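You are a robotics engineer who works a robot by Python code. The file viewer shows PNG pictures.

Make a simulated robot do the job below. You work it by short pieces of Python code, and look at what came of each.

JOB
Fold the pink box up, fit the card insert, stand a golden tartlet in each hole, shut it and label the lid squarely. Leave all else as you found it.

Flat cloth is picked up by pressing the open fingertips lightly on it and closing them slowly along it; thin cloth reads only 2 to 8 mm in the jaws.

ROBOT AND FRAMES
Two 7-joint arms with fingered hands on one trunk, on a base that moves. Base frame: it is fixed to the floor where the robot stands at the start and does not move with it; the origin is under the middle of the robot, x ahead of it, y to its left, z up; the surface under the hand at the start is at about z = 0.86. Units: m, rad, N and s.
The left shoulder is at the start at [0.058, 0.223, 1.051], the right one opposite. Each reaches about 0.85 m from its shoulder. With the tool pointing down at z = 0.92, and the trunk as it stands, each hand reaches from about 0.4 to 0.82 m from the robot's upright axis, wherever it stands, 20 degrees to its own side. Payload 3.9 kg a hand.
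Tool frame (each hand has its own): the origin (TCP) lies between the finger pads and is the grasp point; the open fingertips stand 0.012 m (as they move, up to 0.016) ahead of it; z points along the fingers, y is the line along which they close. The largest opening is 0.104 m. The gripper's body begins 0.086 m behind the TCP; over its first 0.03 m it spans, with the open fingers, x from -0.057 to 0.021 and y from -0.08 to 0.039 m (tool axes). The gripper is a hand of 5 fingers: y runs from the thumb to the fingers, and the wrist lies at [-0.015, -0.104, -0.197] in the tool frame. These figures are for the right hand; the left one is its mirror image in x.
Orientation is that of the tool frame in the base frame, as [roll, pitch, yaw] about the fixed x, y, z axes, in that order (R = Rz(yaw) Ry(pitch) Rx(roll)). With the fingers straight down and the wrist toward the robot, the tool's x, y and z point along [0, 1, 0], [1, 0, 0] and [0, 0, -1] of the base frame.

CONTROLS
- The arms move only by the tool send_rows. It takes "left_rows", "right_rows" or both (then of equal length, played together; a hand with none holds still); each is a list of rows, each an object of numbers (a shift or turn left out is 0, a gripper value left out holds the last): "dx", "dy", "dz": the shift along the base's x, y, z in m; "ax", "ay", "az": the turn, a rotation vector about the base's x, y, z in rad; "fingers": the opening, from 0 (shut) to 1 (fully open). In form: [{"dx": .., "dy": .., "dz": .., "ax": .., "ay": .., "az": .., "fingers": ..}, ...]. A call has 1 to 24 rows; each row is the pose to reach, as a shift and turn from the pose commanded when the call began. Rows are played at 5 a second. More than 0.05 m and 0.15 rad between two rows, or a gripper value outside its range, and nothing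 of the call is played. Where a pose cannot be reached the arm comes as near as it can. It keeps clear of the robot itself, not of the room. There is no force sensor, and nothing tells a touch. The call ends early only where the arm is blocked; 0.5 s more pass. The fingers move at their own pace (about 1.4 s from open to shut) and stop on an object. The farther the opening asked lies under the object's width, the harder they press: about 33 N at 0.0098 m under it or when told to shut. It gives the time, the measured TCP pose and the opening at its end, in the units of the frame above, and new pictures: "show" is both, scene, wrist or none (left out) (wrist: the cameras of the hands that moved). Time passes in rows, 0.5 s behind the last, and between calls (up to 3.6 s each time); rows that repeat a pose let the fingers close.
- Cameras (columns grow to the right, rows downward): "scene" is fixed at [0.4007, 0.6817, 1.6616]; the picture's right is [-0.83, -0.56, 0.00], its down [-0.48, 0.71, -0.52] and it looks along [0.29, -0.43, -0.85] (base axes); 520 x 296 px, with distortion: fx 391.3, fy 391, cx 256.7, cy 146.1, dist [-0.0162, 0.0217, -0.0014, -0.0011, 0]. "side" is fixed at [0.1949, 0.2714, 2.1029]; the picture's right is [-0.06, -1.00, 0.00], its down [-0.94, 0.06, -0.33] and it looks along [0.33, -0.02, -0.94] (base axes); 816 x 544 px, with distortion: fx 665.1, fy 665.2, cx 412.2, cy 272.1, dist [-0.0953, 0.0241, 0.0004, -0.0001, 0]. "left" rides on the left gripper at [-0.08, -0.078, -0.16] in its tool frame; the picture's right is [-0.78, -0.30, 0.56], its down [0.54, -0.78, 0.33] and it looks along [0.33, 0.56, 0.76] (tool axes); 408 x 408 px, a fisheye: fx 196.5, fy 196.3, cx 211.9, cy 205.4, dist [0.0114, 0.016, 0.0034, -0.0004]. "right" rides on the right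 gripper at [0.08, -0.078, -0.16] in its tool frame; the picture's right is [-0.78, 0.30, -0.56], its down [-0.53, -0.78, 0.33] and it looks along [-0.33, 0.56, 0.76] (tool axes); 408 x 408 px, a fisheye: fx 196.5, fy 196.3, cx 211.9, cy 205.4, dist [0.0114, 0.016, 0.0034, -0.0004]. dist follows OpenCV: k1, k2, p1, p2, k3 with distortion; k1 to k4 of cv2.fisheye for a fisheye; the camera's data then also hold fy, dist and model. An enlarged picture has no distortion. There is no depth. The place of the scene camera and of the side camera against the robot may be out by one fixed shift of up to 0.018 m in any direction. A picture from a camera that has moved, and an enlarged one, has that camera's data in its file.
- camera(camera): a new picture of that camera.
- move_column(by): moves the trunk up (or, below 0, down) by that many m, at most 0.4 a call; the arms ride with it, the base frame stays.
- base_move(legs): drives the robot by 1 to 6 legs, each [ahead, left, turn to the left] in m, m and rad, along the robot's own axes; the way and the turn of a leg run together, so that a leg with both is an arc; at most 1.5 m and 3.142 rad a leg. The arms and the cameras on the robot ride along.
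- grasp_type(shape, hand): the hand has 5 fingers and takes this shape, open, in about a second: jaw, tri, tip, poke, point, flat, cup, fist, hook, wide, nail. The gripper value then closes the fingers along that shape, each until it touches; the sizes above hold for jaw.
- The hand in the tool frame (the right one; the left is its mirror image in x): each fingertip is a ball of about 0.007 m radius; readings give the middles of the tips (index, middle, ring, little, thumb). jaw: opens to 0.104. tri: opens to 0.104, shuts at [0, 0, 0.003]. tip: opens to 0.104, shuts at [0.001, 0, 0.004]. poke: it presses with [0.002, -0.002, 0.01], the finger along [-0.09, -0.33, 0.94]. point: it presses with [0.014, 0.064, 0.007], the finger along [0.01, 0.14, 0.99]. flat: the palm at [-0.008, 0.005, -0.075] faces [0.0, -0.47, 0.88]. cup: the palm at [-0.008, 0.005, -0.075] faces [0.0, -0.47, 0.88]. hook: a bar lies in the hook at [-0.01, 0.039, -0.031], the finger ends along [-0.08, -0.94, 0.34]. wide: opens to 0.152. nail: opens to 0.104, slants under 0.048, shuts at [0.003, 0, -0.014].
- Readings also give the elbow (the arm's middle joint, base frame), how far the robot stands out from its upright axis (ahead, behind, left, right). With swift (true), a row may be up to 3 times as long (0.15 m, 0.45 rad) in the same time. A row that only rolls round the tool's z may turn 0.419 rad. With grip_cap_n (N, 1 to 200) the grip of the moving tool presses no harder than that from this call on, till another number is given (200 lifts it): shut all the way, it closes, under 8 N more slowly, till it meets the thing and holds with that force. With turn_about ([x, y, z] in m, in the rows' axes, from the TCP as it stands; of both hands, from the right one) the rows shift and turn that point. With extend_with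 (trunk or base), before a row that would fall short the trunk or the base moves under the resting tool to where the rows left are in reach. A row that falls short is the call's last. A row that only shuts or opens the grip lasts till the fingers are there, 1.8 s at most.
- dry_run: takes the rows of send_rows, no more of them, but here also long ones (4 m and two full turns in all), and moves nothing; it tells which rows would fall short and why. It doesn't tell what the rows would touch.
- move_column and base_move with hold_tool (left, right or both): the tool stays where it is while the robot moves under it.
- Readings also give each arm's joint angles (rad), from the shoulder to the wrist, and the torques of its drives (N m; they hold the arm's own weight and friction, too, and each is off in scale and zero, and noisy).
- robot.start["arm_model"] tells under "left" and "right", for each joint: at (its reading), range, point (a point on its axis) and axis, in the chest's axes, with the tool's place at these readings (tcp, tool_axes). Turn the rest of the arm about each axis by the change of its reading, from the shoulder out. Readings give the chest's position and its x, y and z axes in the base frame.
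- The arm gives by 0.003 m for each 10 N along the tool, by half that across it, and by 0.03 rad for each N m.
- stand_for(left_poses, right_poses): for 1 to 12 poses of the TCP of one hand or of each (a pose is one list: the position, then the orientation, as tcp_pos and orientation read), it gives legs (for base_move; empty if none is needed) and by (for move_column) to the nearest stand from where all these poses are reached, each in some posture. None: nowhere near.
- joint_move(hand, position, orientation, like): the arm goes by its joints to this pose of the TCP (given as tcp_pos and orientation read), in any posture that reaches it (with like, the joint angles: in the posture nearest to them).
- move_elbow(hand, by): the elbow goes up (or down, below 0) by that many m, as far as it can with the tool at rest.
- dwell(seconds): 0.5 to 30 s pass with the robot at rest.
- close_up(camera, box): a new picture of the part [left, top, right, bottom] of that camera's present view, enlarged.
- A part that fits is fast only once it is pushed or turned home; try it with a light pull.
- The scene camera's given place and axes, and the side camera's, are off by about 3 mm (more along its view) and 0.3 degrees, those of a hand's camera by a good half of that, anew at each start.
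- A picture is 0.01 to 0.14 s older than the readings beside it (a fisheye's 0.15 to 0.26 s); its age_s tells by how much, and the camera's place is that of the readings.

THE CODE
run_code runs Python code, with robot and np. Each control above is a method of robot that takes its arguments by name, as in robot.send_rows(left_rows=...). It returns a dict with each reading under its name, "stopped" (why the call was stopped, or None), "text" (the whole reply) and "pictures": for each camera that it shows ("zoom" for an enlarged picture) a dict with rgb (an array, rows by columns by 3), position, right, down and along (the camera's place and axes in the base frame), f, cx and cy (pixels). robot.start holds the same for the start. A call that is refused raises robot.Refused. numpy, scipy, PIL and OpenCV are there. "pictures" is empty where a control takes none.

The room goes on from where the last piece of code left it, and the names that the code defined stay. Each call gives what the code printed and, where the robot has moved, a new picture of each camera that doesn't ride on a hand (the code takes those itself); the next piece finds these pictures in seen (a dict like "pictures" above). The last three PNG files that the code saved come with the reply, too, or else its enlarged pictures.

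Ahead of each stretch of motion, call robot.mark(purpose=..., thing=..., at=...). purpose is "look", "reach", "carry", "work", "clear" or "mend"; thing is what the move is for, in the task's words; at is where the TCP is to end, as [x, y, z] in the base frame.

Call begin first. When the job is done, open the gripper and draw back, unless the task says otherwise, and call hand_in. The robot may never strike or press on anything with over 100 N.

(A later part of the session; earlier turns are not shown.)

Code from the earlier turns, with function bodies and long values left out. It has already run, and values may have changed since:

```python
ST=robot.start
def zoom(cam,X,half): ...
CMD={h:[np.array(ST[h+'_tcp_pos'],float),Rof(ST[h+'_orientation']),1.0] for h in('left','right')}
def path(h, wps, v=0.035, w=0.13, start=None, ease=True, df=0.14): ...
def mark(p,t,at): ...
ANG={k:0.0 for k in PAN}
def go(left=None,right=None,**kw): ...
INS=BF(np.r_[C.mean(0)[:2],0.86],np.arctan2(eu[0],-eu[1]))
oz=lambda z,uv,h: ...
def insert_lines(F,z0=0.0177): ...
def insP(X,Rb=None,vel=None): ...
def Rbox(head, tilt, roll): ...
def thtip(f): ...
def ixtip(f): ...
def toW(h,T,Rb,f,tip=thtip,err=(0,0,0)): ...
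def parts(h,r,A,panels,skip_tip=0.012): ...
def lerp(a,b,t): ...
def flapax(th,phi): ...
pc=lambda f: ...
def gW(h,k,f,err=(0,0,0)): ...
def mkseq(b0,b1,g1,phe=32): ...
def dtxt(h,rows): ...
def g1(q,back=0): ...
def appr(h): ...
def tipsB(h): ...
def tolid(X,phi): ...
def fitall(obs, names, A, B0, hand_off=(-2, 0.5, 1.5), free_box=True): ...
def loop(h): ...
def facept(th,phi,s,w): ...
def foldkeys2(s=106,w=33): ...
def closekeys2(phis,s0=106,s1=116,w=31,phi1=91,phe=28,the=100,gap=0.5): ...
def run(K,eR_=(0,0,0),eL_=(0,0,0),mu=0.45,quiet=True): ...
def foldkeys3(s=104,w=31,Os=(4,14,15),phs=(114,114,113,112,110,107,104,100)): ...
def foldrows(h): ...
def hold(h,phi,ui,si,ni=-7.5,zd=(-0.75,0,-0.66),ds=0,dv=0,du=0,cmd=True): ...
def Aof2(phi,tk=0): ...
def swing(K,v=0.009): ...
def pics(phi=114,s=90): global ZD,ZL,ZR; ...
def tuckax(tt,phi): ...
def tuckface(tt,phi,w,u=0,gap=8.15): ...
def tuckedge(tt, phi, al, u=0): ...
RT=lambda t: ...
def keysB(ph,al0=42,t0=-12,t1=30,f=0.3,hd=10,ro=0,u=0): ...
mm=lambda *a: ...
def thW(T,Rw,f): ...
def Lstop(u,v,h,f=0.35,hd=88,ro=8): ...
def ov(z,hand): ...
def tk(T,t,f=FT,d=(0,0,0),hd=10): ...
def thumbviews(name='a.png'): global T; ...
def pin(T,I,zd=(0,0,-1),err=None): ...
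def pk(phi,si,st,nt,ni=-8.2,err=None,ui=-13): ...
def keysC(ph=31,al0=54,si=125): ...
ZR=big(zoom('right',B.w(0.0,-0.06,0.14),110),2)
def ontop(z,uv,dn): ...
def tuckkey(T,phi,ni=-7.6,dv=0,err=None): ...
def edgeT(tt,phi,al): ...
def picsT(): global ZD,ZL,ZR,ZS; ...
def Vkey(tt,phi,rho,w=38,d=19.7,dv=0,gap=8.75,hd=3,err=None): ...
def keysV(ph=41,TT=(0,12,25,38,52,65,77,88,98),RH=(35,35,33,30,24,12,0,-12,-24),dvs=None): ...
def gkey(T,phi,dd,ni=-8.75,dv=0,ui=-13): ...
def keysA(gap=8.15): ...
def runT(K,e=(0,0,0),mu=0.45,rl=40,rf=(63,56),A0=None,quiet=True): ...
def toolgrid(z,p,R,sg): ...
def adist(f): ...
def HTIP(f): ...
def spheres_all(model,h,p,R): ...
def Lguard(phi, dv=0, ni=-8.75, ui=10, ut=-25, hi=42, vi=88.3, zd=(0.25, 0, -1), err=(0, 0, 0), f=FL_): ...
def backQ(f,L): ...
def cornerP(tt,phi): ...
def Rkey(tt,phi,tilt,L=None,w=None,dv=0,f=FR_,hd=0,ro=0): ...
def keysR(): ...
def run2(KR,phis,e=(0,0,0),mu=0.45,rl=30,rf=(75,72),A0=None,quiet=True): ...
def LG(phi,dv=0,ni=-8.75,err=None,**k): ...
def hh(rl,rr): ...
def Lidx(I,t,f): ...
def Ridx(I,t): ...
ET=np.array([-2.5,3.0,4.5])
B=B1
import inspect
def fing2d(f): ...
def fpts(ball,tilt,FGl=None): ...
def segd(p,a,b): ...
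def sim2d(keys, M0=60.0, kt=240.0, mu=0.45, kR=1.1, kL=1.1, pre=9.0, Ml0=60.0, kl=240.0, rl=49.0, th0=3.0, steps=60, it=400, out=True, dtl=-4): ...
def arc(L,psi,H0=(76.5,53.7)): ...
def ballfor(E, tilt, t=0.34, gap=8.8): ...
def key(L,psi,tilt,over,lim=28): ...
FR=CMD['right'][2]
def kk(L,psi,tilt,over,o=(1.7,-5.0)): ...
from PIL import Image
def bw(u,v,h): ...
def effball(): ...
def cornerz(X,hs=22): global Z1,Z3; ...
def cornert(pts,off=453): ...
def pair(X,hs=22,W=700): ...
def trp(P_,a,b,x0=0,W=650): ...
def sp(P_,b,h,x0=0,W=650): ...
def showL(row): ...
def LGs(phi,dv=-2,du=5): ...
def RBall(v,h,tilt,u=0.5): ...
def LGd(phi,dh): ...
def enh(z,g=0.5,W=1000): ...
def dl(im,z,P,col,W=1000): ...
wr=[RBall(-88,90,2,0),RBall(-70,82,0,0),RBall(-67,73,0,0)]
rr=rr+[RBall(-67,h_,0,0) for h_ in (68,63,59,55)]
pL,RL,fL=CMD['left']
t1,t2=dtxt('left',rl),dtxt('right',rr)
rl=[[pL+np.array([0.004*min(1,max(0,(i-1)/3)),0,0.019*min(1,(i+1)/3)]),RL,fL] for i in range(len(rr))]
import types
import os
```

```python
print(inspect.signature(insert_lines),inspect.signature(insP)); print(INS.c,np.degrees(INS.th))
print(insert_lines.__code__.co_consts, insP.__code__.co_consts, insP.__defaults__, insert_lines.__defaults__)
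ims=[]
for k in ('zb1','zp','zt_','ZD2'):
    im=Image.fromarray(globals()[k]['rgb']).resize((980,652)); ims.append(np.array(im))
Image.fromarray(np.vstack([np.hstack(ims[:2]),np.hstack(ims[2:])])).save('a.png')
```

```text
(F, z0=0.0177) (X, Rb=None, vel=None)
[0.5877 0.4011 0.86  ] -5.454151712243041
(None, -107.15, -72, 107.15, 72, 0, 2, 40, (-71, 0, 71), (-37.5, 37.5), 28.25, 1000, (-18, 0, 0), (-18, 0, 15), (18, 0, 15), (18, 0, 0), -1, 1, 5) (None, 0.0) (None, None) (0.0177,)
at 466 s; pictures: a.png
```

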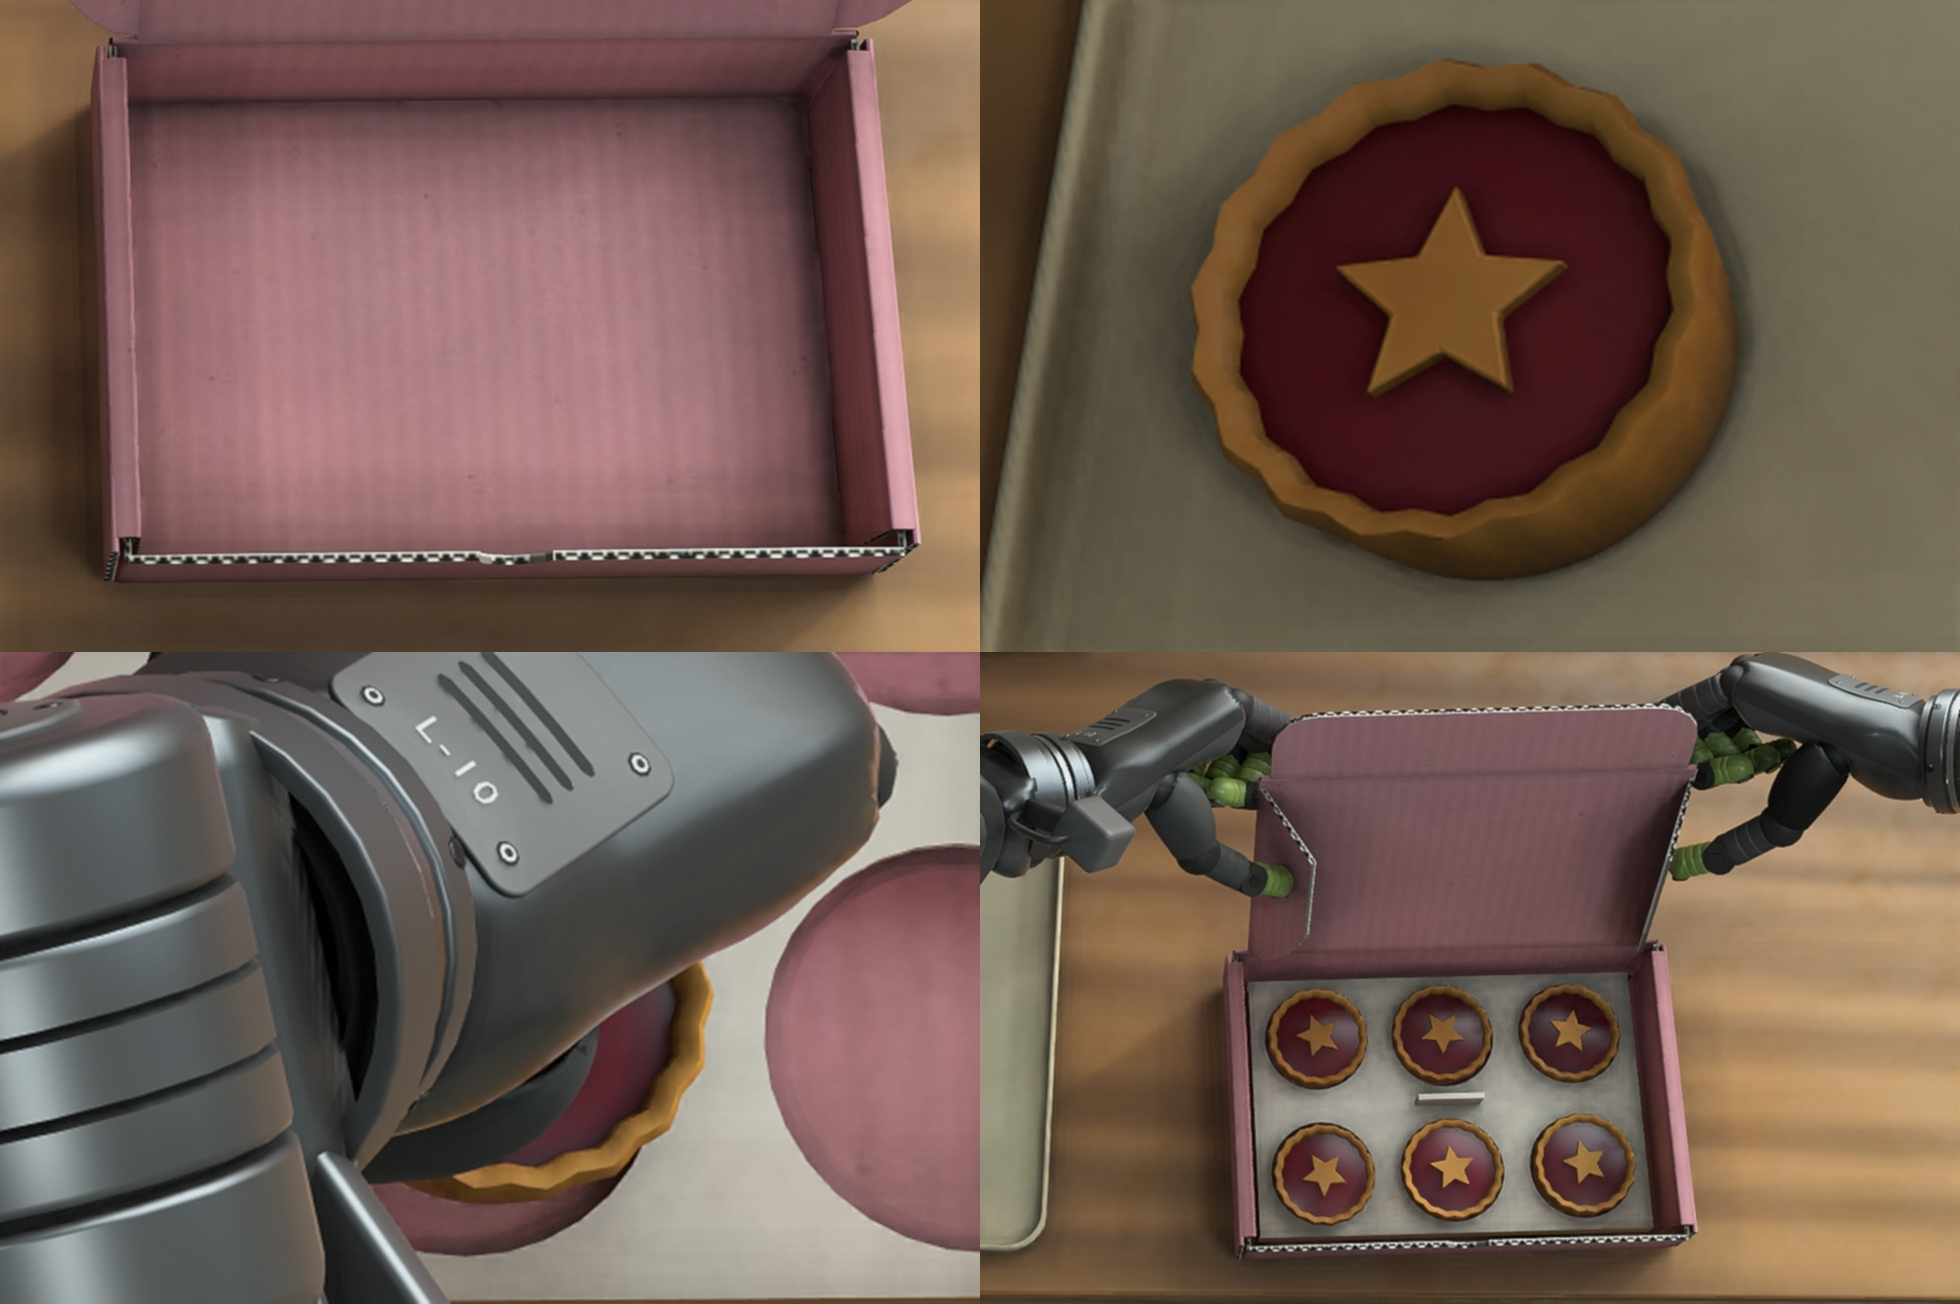

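```python
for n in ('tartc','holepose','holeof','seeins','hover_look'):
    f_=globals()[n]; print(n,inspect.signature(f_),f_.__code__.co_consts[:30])
P_=pair(np.array([0.46,0.55,0.875]),20,900)
Image.fromarray(np.clip((P_[2]/255.)**0.55*255,0,255).astype(np.uint8)).save('a.png'); print(P_[3])
print(os.listdir('pics')[:5],len(os.listdir('pics')))
```

```text
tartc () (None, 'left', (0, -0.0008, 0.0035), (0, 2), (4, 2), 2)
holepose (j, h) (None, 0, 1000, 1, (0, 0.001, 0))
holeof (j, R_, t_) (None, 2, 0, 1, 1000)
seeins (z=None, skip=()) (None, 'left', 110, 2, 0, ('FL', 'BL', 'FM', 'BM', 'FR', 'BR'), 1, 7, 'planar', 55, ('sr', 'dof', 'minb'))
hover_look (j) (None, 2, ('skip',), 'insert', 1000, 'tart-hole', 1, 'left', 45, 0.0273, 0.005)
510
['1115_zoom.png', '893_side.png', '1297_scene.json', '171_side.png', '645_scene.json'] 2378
at 466 s; pictures: a.png
```

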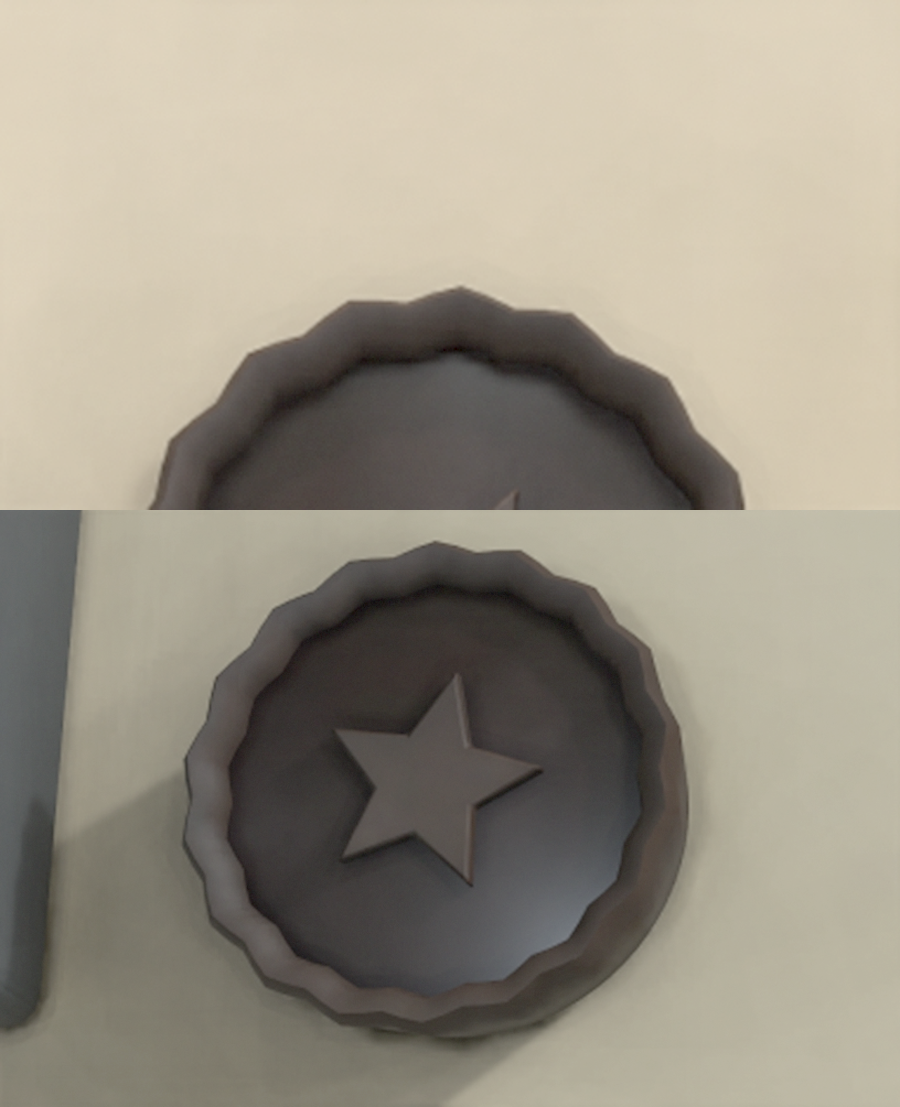

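```python
for a in [(517,490)]:
    for b in [(458,675),(540,769)]:
        X,e_=trp(P_,a,b,0,900); print(a,b,np.round(X,4),round(e_,2))
for a in [(461,288),(571,314),(350,301),(667,379)]:
    for b in [(522,551),(595,588),(650,650),(679,726),(436,542)]:
        X,e_=trp(P_,a,b,0,900)
        if e_<1.2: print(a,b,np.round(X,4),round(e_,2))
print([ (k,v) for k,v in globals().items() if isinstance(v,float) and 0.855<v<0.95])
```

```text
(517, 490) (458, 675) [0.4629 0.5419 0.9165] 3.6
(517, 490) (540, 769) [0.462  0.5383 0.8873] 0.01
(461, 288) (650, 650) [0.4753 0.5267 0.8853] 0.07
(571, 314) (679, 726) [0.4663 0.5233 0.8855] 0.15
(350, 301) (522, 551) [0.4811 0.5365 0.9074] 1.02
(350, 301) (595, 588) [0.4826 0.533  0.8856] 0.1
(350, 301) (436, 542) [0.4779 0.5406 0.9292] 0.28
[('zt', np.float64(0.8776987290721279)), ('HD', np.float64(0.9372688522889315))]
at 466 s; pictures: none, as the robot has not moved
```

```python
def RTh(v,h,tilt,u=0.,f=None):
    return toW('right',np.array([u,v,h]),Rbox(0,tilt,0),FR if f is None else f,tip=thtip,err=ET)
A=dict(ANG);A.update(lid=85.0,tuck=93,Bk=91.3,F=89.5)
for tilt in (25,30,35):
    r_=RTh(-84,52,tilt); print(tilt,dtxt('right',[r_])[:80],hh(LGs(7,-4),r_),hh(LGs(7,-4),RTh(-68,51,tilt)))
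    r2=toW('right',np.array([0,-84,52]),Rbox(0,tilt,0),FR,tip=thtip); print(parts('right',r2,A,['lid','F','tuck']))
print(showL(LGs(7,-4)),showL(CMD['left']))
print([s for n,s in HTIP(FR) if n=='thumb'])
# notch centre from the right camera
for uv in [(1068-816,470),(1118-816,507)]: print(np.round(B.l(oz(ZR,uv,0.913))*1000,1))
```

```text
25 every row is in reach (25, 'thu', 'ind') (25, 'thu', 'ind')
{'palm': (78.5, 'lid'), 'wrist': (103.6, 'tuck'), 'cam': (143.9, 'tuck'), 'index': (27.1, 'lid'), 'index_tip': (20.7, 'lid'), 'curl': (33.9, 'lid'), 'thumb': (2.8, 'tuck'), 'thumb_tip': (0.3, 'tuck')}
30 every row is in reach (28, 'thu', 'ind') (26, 'thu', 'ind')
{'palm': (79.3, 'tuck'), 'wrist': (104.8, 'lid'), 'cam': (145.1, 'lid'), 'index': (33.5, 'lid'), 'index_tip': (27.3, 'lid'), 'curl': (36.2, 'lid'), 'thumb': (3.3, 'tuck'), 'thumb_tip': (0.3, 'tuck')}
35 every row is in reach (32, 'thu', 'ind') (28, 'thu', 'ind')
{'palm': (80.1, 'tuck'), 'wrist': (106.1, 'lid'), 'cam': (146.4, 'lid'), 'index': (39.6, 'lid'), 'index_tip': (33.4, 'lid'), 'curl': (38.0, 'lid'), 'thumb': (3.7, 'tuck'), 'thumb_tip': (0.3, 'tuck')}
(array([ 7.2, 84.1, 43.6]), array([-37. ,  -2.3,  72.5]), 0.84) (array([ 7.5, 88.4, 50.6]), array([-38.1,   0.2,  69.8]), 0.84)
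[[(3, -27.41651732910122, -85, 18), (1, -41.24955198730367, -52, 13), (0, -44.95691462646161, -27, 9.5), (0, -45.664277265619546, -12, 9), (0, -43.97532122435646, 2.5, 7)]]
[-12.3 -77.3  53. ]
[  9.3 -79.   53. ]
at 466 s; pictures: scene, side
```

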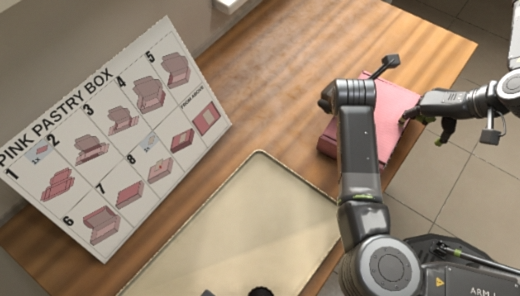

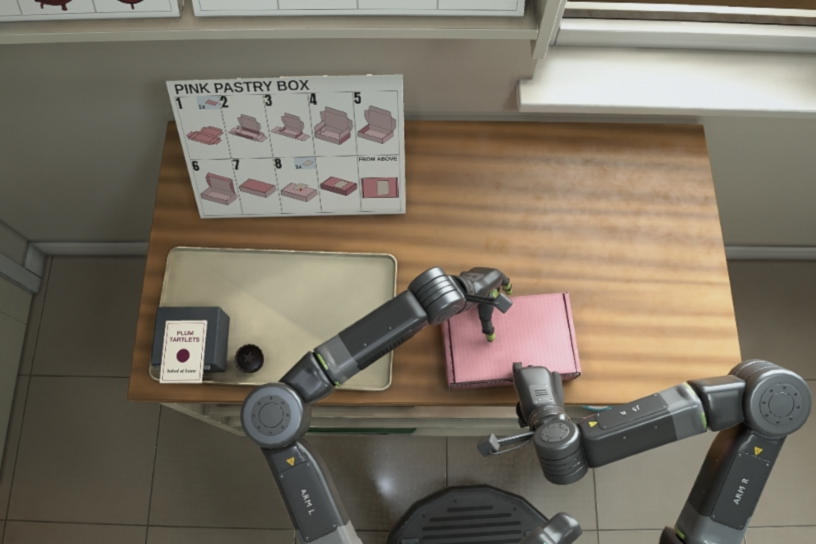

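```python
rr=[RBall(-67,67,2,0),RBall(-65,78,7,0)]
rr=rr+path('right',[RTh(-125,55,21),RTh(-98,51,35),RTh(-86,50,38)],v=0.022,w=0.13,start=rr[-1]); n1=len(rr)
rr=rr+[RTh(v_,50,38) for v_ in (-82,-78,-74,-70.5,-67.5,-65)]
rl=path('left',[LGs(7,-4.5)],v=0.003,w=0.04); rl=rl+[rl[-1]]*(len(rr)-len(rl))
t1,t2=dtxt('left',rl),dtxt('right',rr); print(len(rr),n1,t1,t2,min(hh(a,b)[0] for a,b in zip(rl,rr)))
for r_ in rr[:n1]:
    p,R,f=r_; print(np.round(B.l(p+R@ixtip(f)/1000)*1000-ET),np.round(B.l(p+R@thtip(f)/1000)*1000-ET))
if 'every' in t1 and 'every' in t2:
    mark('mend','card insert in the way of the tuck flap',rr[-1][0])
    go(rl,rr)
    print(tipsB('right'),tipsB('left'))
    print(ST['right_fingertips'][4],ST['left_fingertips'][0],ST['right_joint torques'],ST['left_joint torques'])
```

```text
14 8 every row is in reach every row is in reach 29
[ -0. -67.  67.] [   0. -155.   64.]
[ -0. -65.  78.] [  -0. -152.   68.]
[ -0. -60.  79.] [   0. -146.   64.]
[ -0. -50.  83.] [   0. -134.   58.]
[  0. -41.  87.] [   0. -122.   54.]
[ -0. -34.  94.] [   0. -111.   52.]
[ -0. -25. 101.] [ -0. -97.  51.]
[ -0. -17. 104.] [  0. -86.  50.]
left tcp [0.5147 0.0819 0.922 ] err mm [ 2.5 -0.2  0.2] rot [ 0.1 -0.3  0.5] w 0.0887 elbow [0.3311, 0.4484, 1.0875] q [1.864, 0.417, -1.559, 1.426, 1.799, -1.089, 0.78]
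right tcp [0.4331 0.0641 0.9432] err mm [-5.9 -1.4 -0.3] rot [ 0.1  0.7 -0. ] w 0.0748 elbow [0.3157, -0.2114, 1.1693] q [2.175, 0.361, -1.991, 2.435, 0.503, -1.761, 2.131]
t 468.8 chest [-0.0098, 0.1098, 1.0558]
[[ -1.6144   2.4759 107.6858]
 [ -1.7566 -72.0906  51.9357]] [[  7.2326  92.6971  43.5565]
 [-38.3754   1.3232  74.1396]]
[0.0004, -0.0486, 0.0023] [0.0003, 0.0546, 0.0037] [12.96, 1.62, 4.59, -2.8, -1.23, -0.79, 0.07] [15.32, -0.6, 6.02, 0.51, 1.01, -0.22, -0.19]
at 469 s; pictures: scene, side
```

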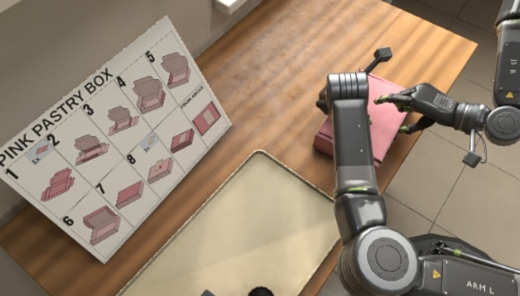

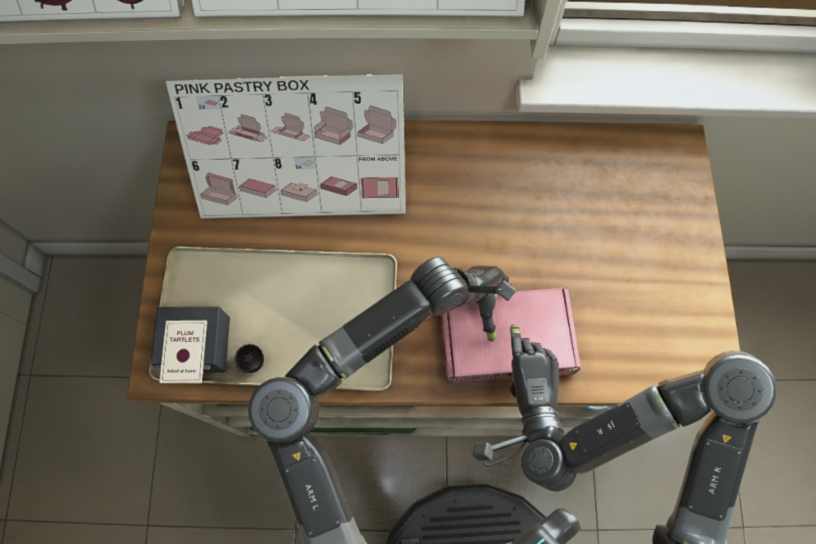

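```python
picsT()
za=zoom('scene',bw(-110,-62,56),9); zb=zoom('side',bw(-108,-66,56),10)
ia,ib=enh(za),enh(zb)
Image.fromarray(np.vstack([ia,ib])).save('c.png')
```

```text
at 469 s; pictures: a.png, b.png, c.png
```

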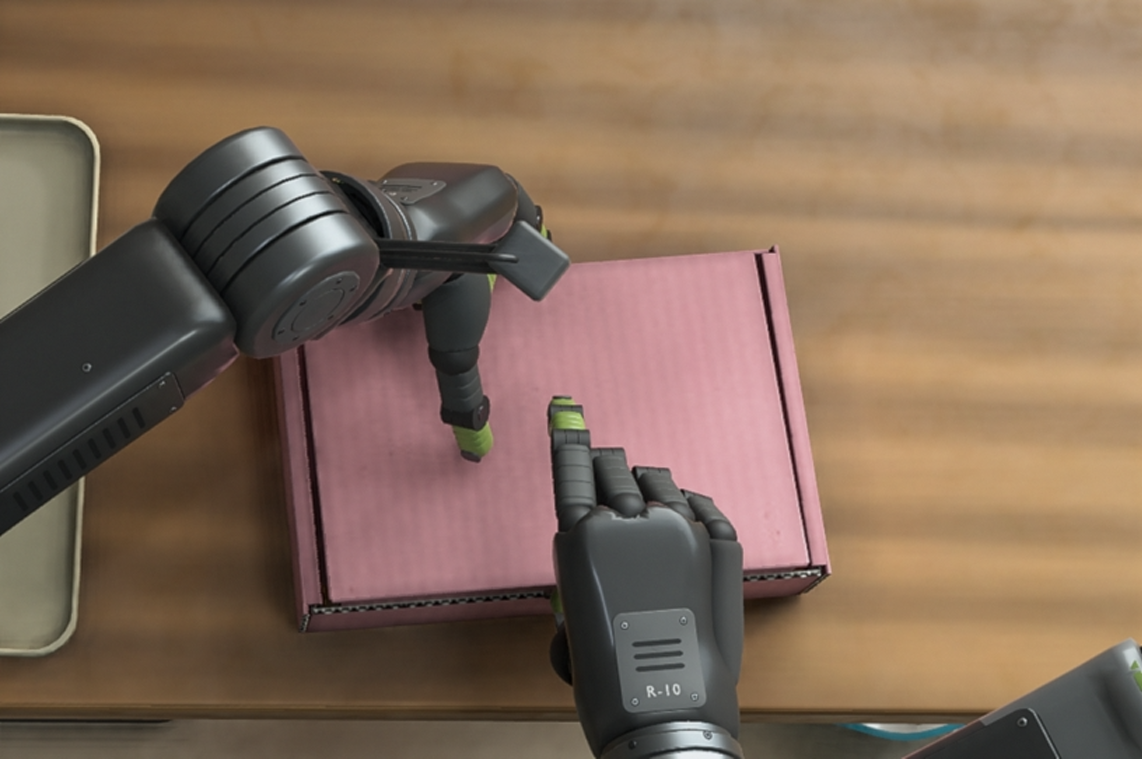

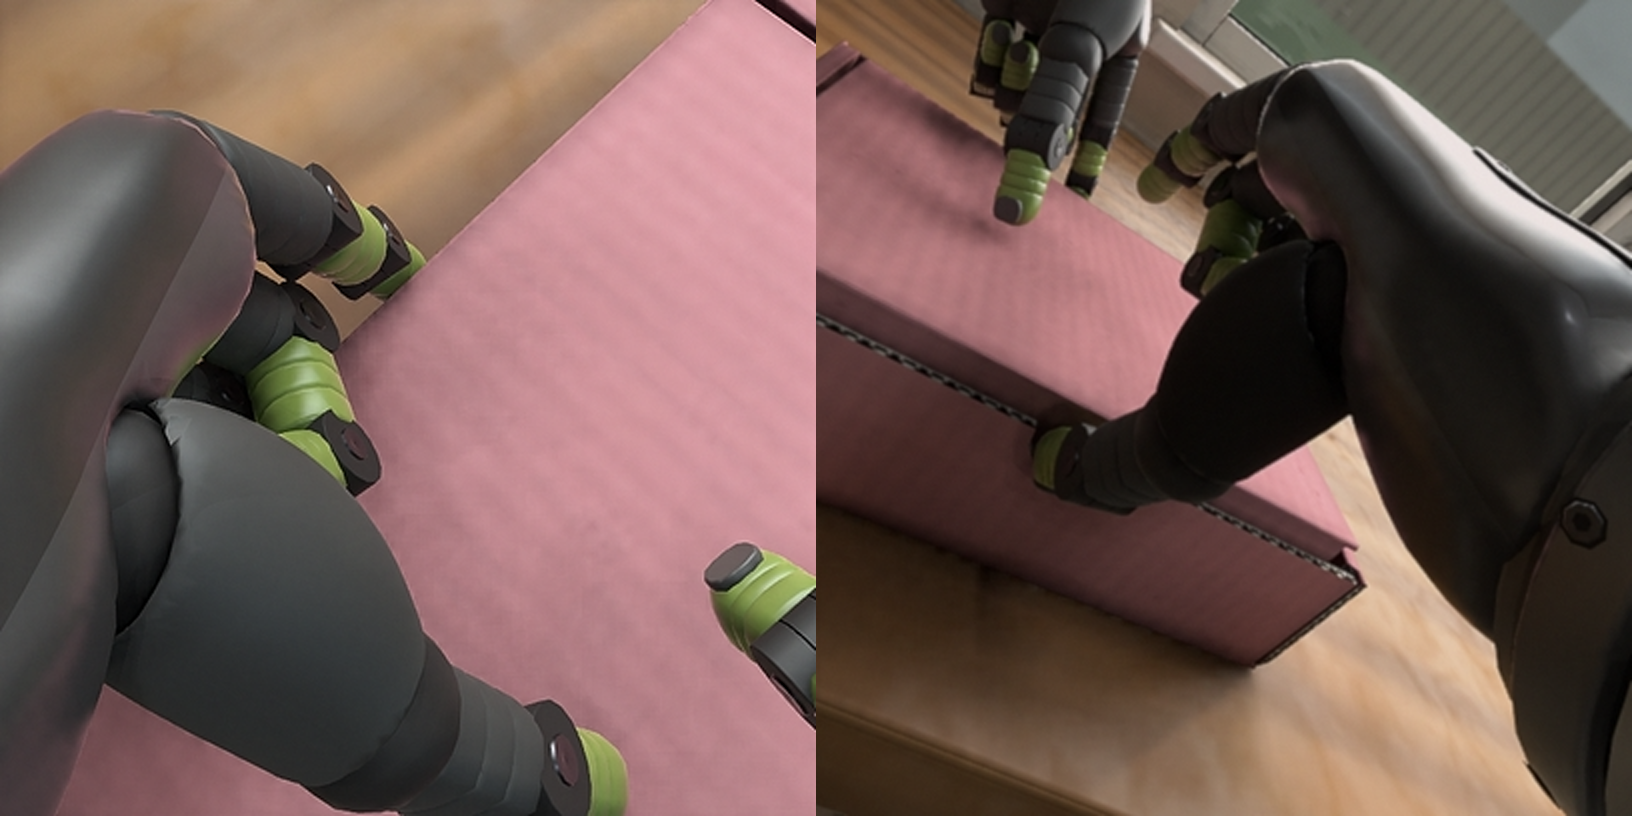

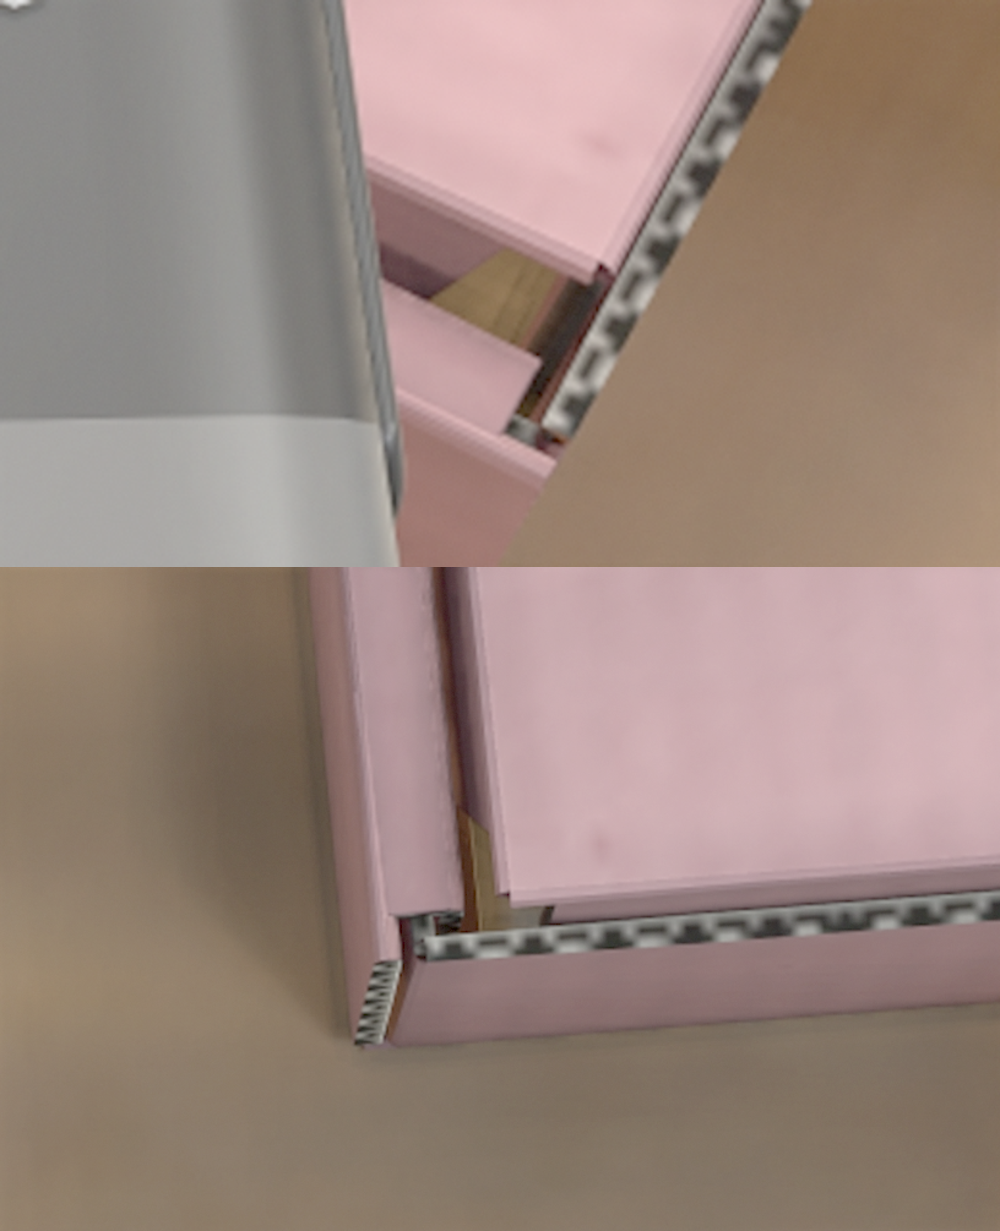

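```python
rr=[RTh(v_,h_,38) for v_,h_ in zip(np.linspace(-65,-58,9)[1:],np.linspace(50,48.5,9)[1:])]
mark('mend','card insert in the way of the tuck flap',rr[-1][0])
go(None,rr)
print(tipsB('right'),tipsB('left'))
print(ST['right_fingertips'][4],ST['left_fingertips'][0],ST['right_joint torques'],ST['left_joint torques'])
```

```text
left tcp [0.5185 0.0839 0.924 ] err mm [6.3 1.8 2.2] rot [ 0.1 -0.5  1.1] w 0.0884 elbow [0.3313, 0.4481, 1.0896] q [1.885, 0.419, -1.58, 1.422, 1.812, -1.077, 0.784]
right tcp [0.4376 0.0666 0.9412] err mm [-8.4  0.9 -0.8] rot [-0.2  1.5  0.1] w 0.0753 elbow [0.3145, -0.2149, 1.1763] q [2.192, 0.365, -1.997, 2.421, 0.52, -1.73, 2.128]
t 471.0 chest [-0.0089, 0.1093, 1.0528]
[[ -4.1704   7.3767 105.1598]
 [ -4.0452 -66.0399  50.8856]] [[  3.8778  96.5289  46.0945]
 [-39.826    4.9205  75.9674]]
[0.0005, -0.0468, 0.0031] [0.0009, 0.0538, 0.0032] [13.29, 2.56, 4.0, -5.26, -2.21, -1.53, 0.08] [15.54, -2.66, 6.75, 4.12, 2.84, -1.13, -0.31]
at 471 s; pictures: scene, side
```

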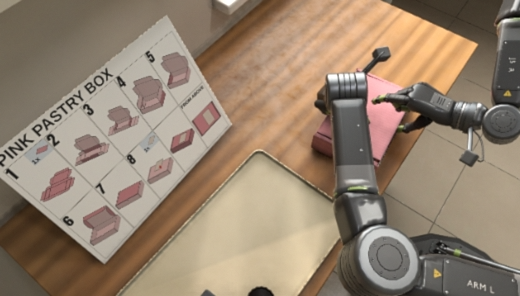

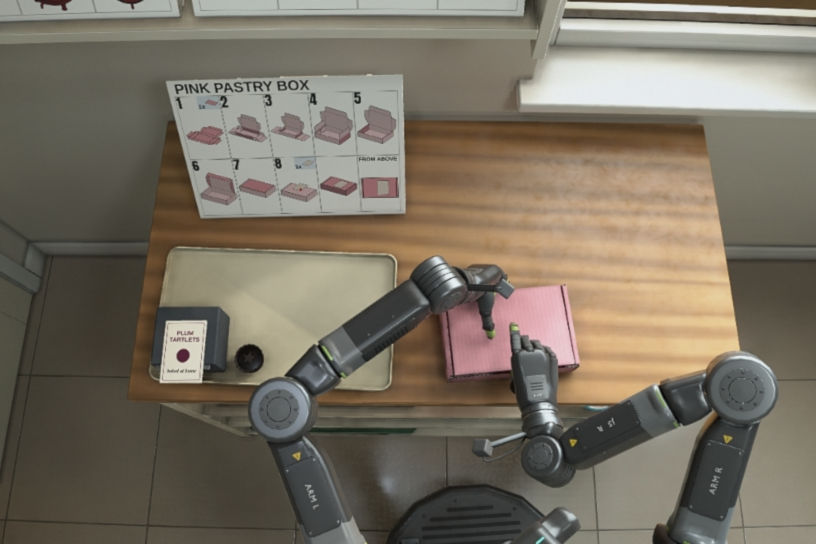

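```python
picsT()
za=zoom('scene',bw(-110,-60,56),9); zb=zoom('side',bw(-108,-64,56),10)
ia,ib=enh(za),enh(zb)
Image.fromarray(np.vstack([ia,ib])).save('c.png')
```

```text
at 471 s; pictures: a.png, b.png, c.png
```

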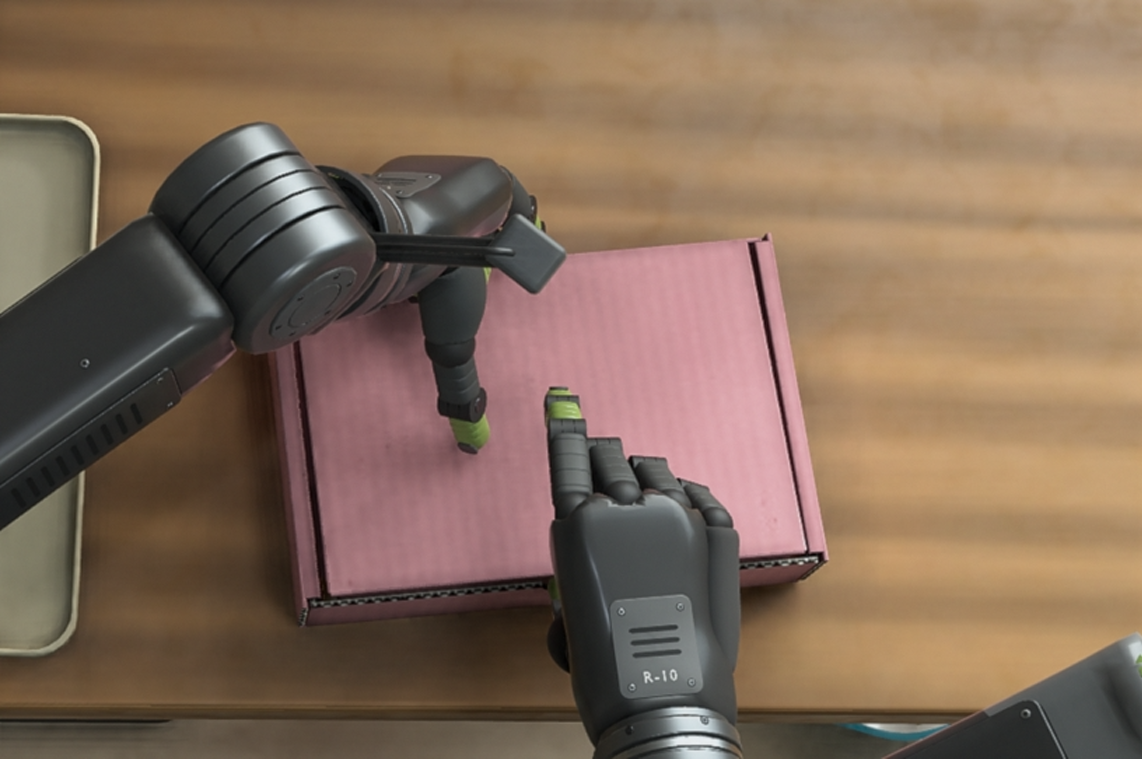

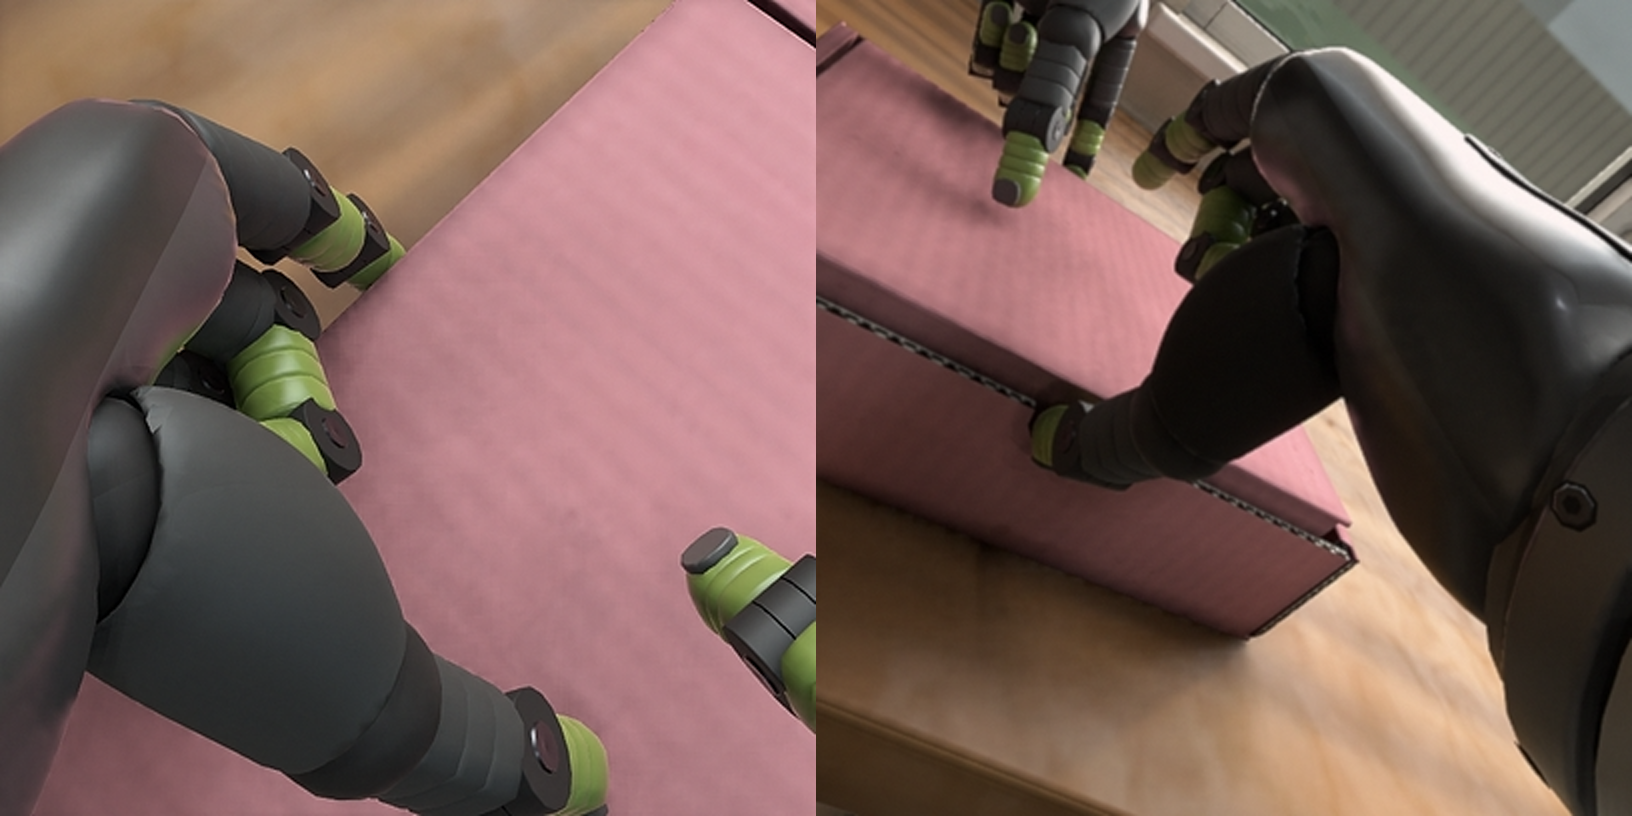

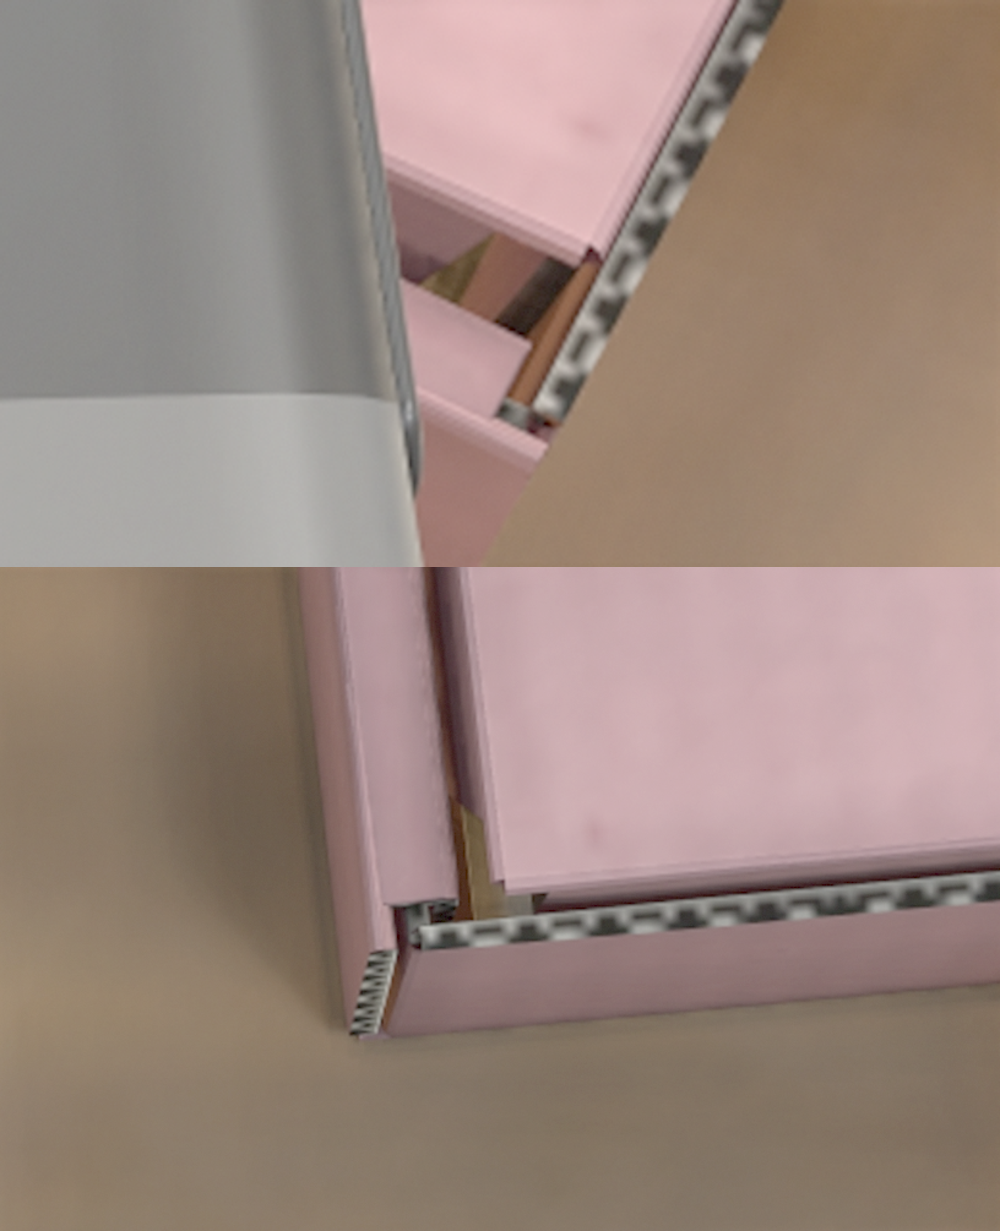

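```python
PP=[pair(bw(108,-60,58),14,650),pair(bw(106,92,52),14,650),pair(bw(-110,-66,58),14,650)]
hmin=min(p[2].shape[0] for p in PP)
Image.fromarray(np.hstack([p[2][:hmin] for p in PP])).save('a.png')
z=zoom('right',bw(-4,-64,53),34); ZR2=z
Image.fromarray(enh(z,0.42,1100)).save('b.png')
z=zoom('scene',bw(-4,-68,53),14); ZS2=z
Image.fromarray(enh(z,0.6,1300)).save('c.png')
```

```text
at 471 s; pictures: a.png, b.png, c.png
```

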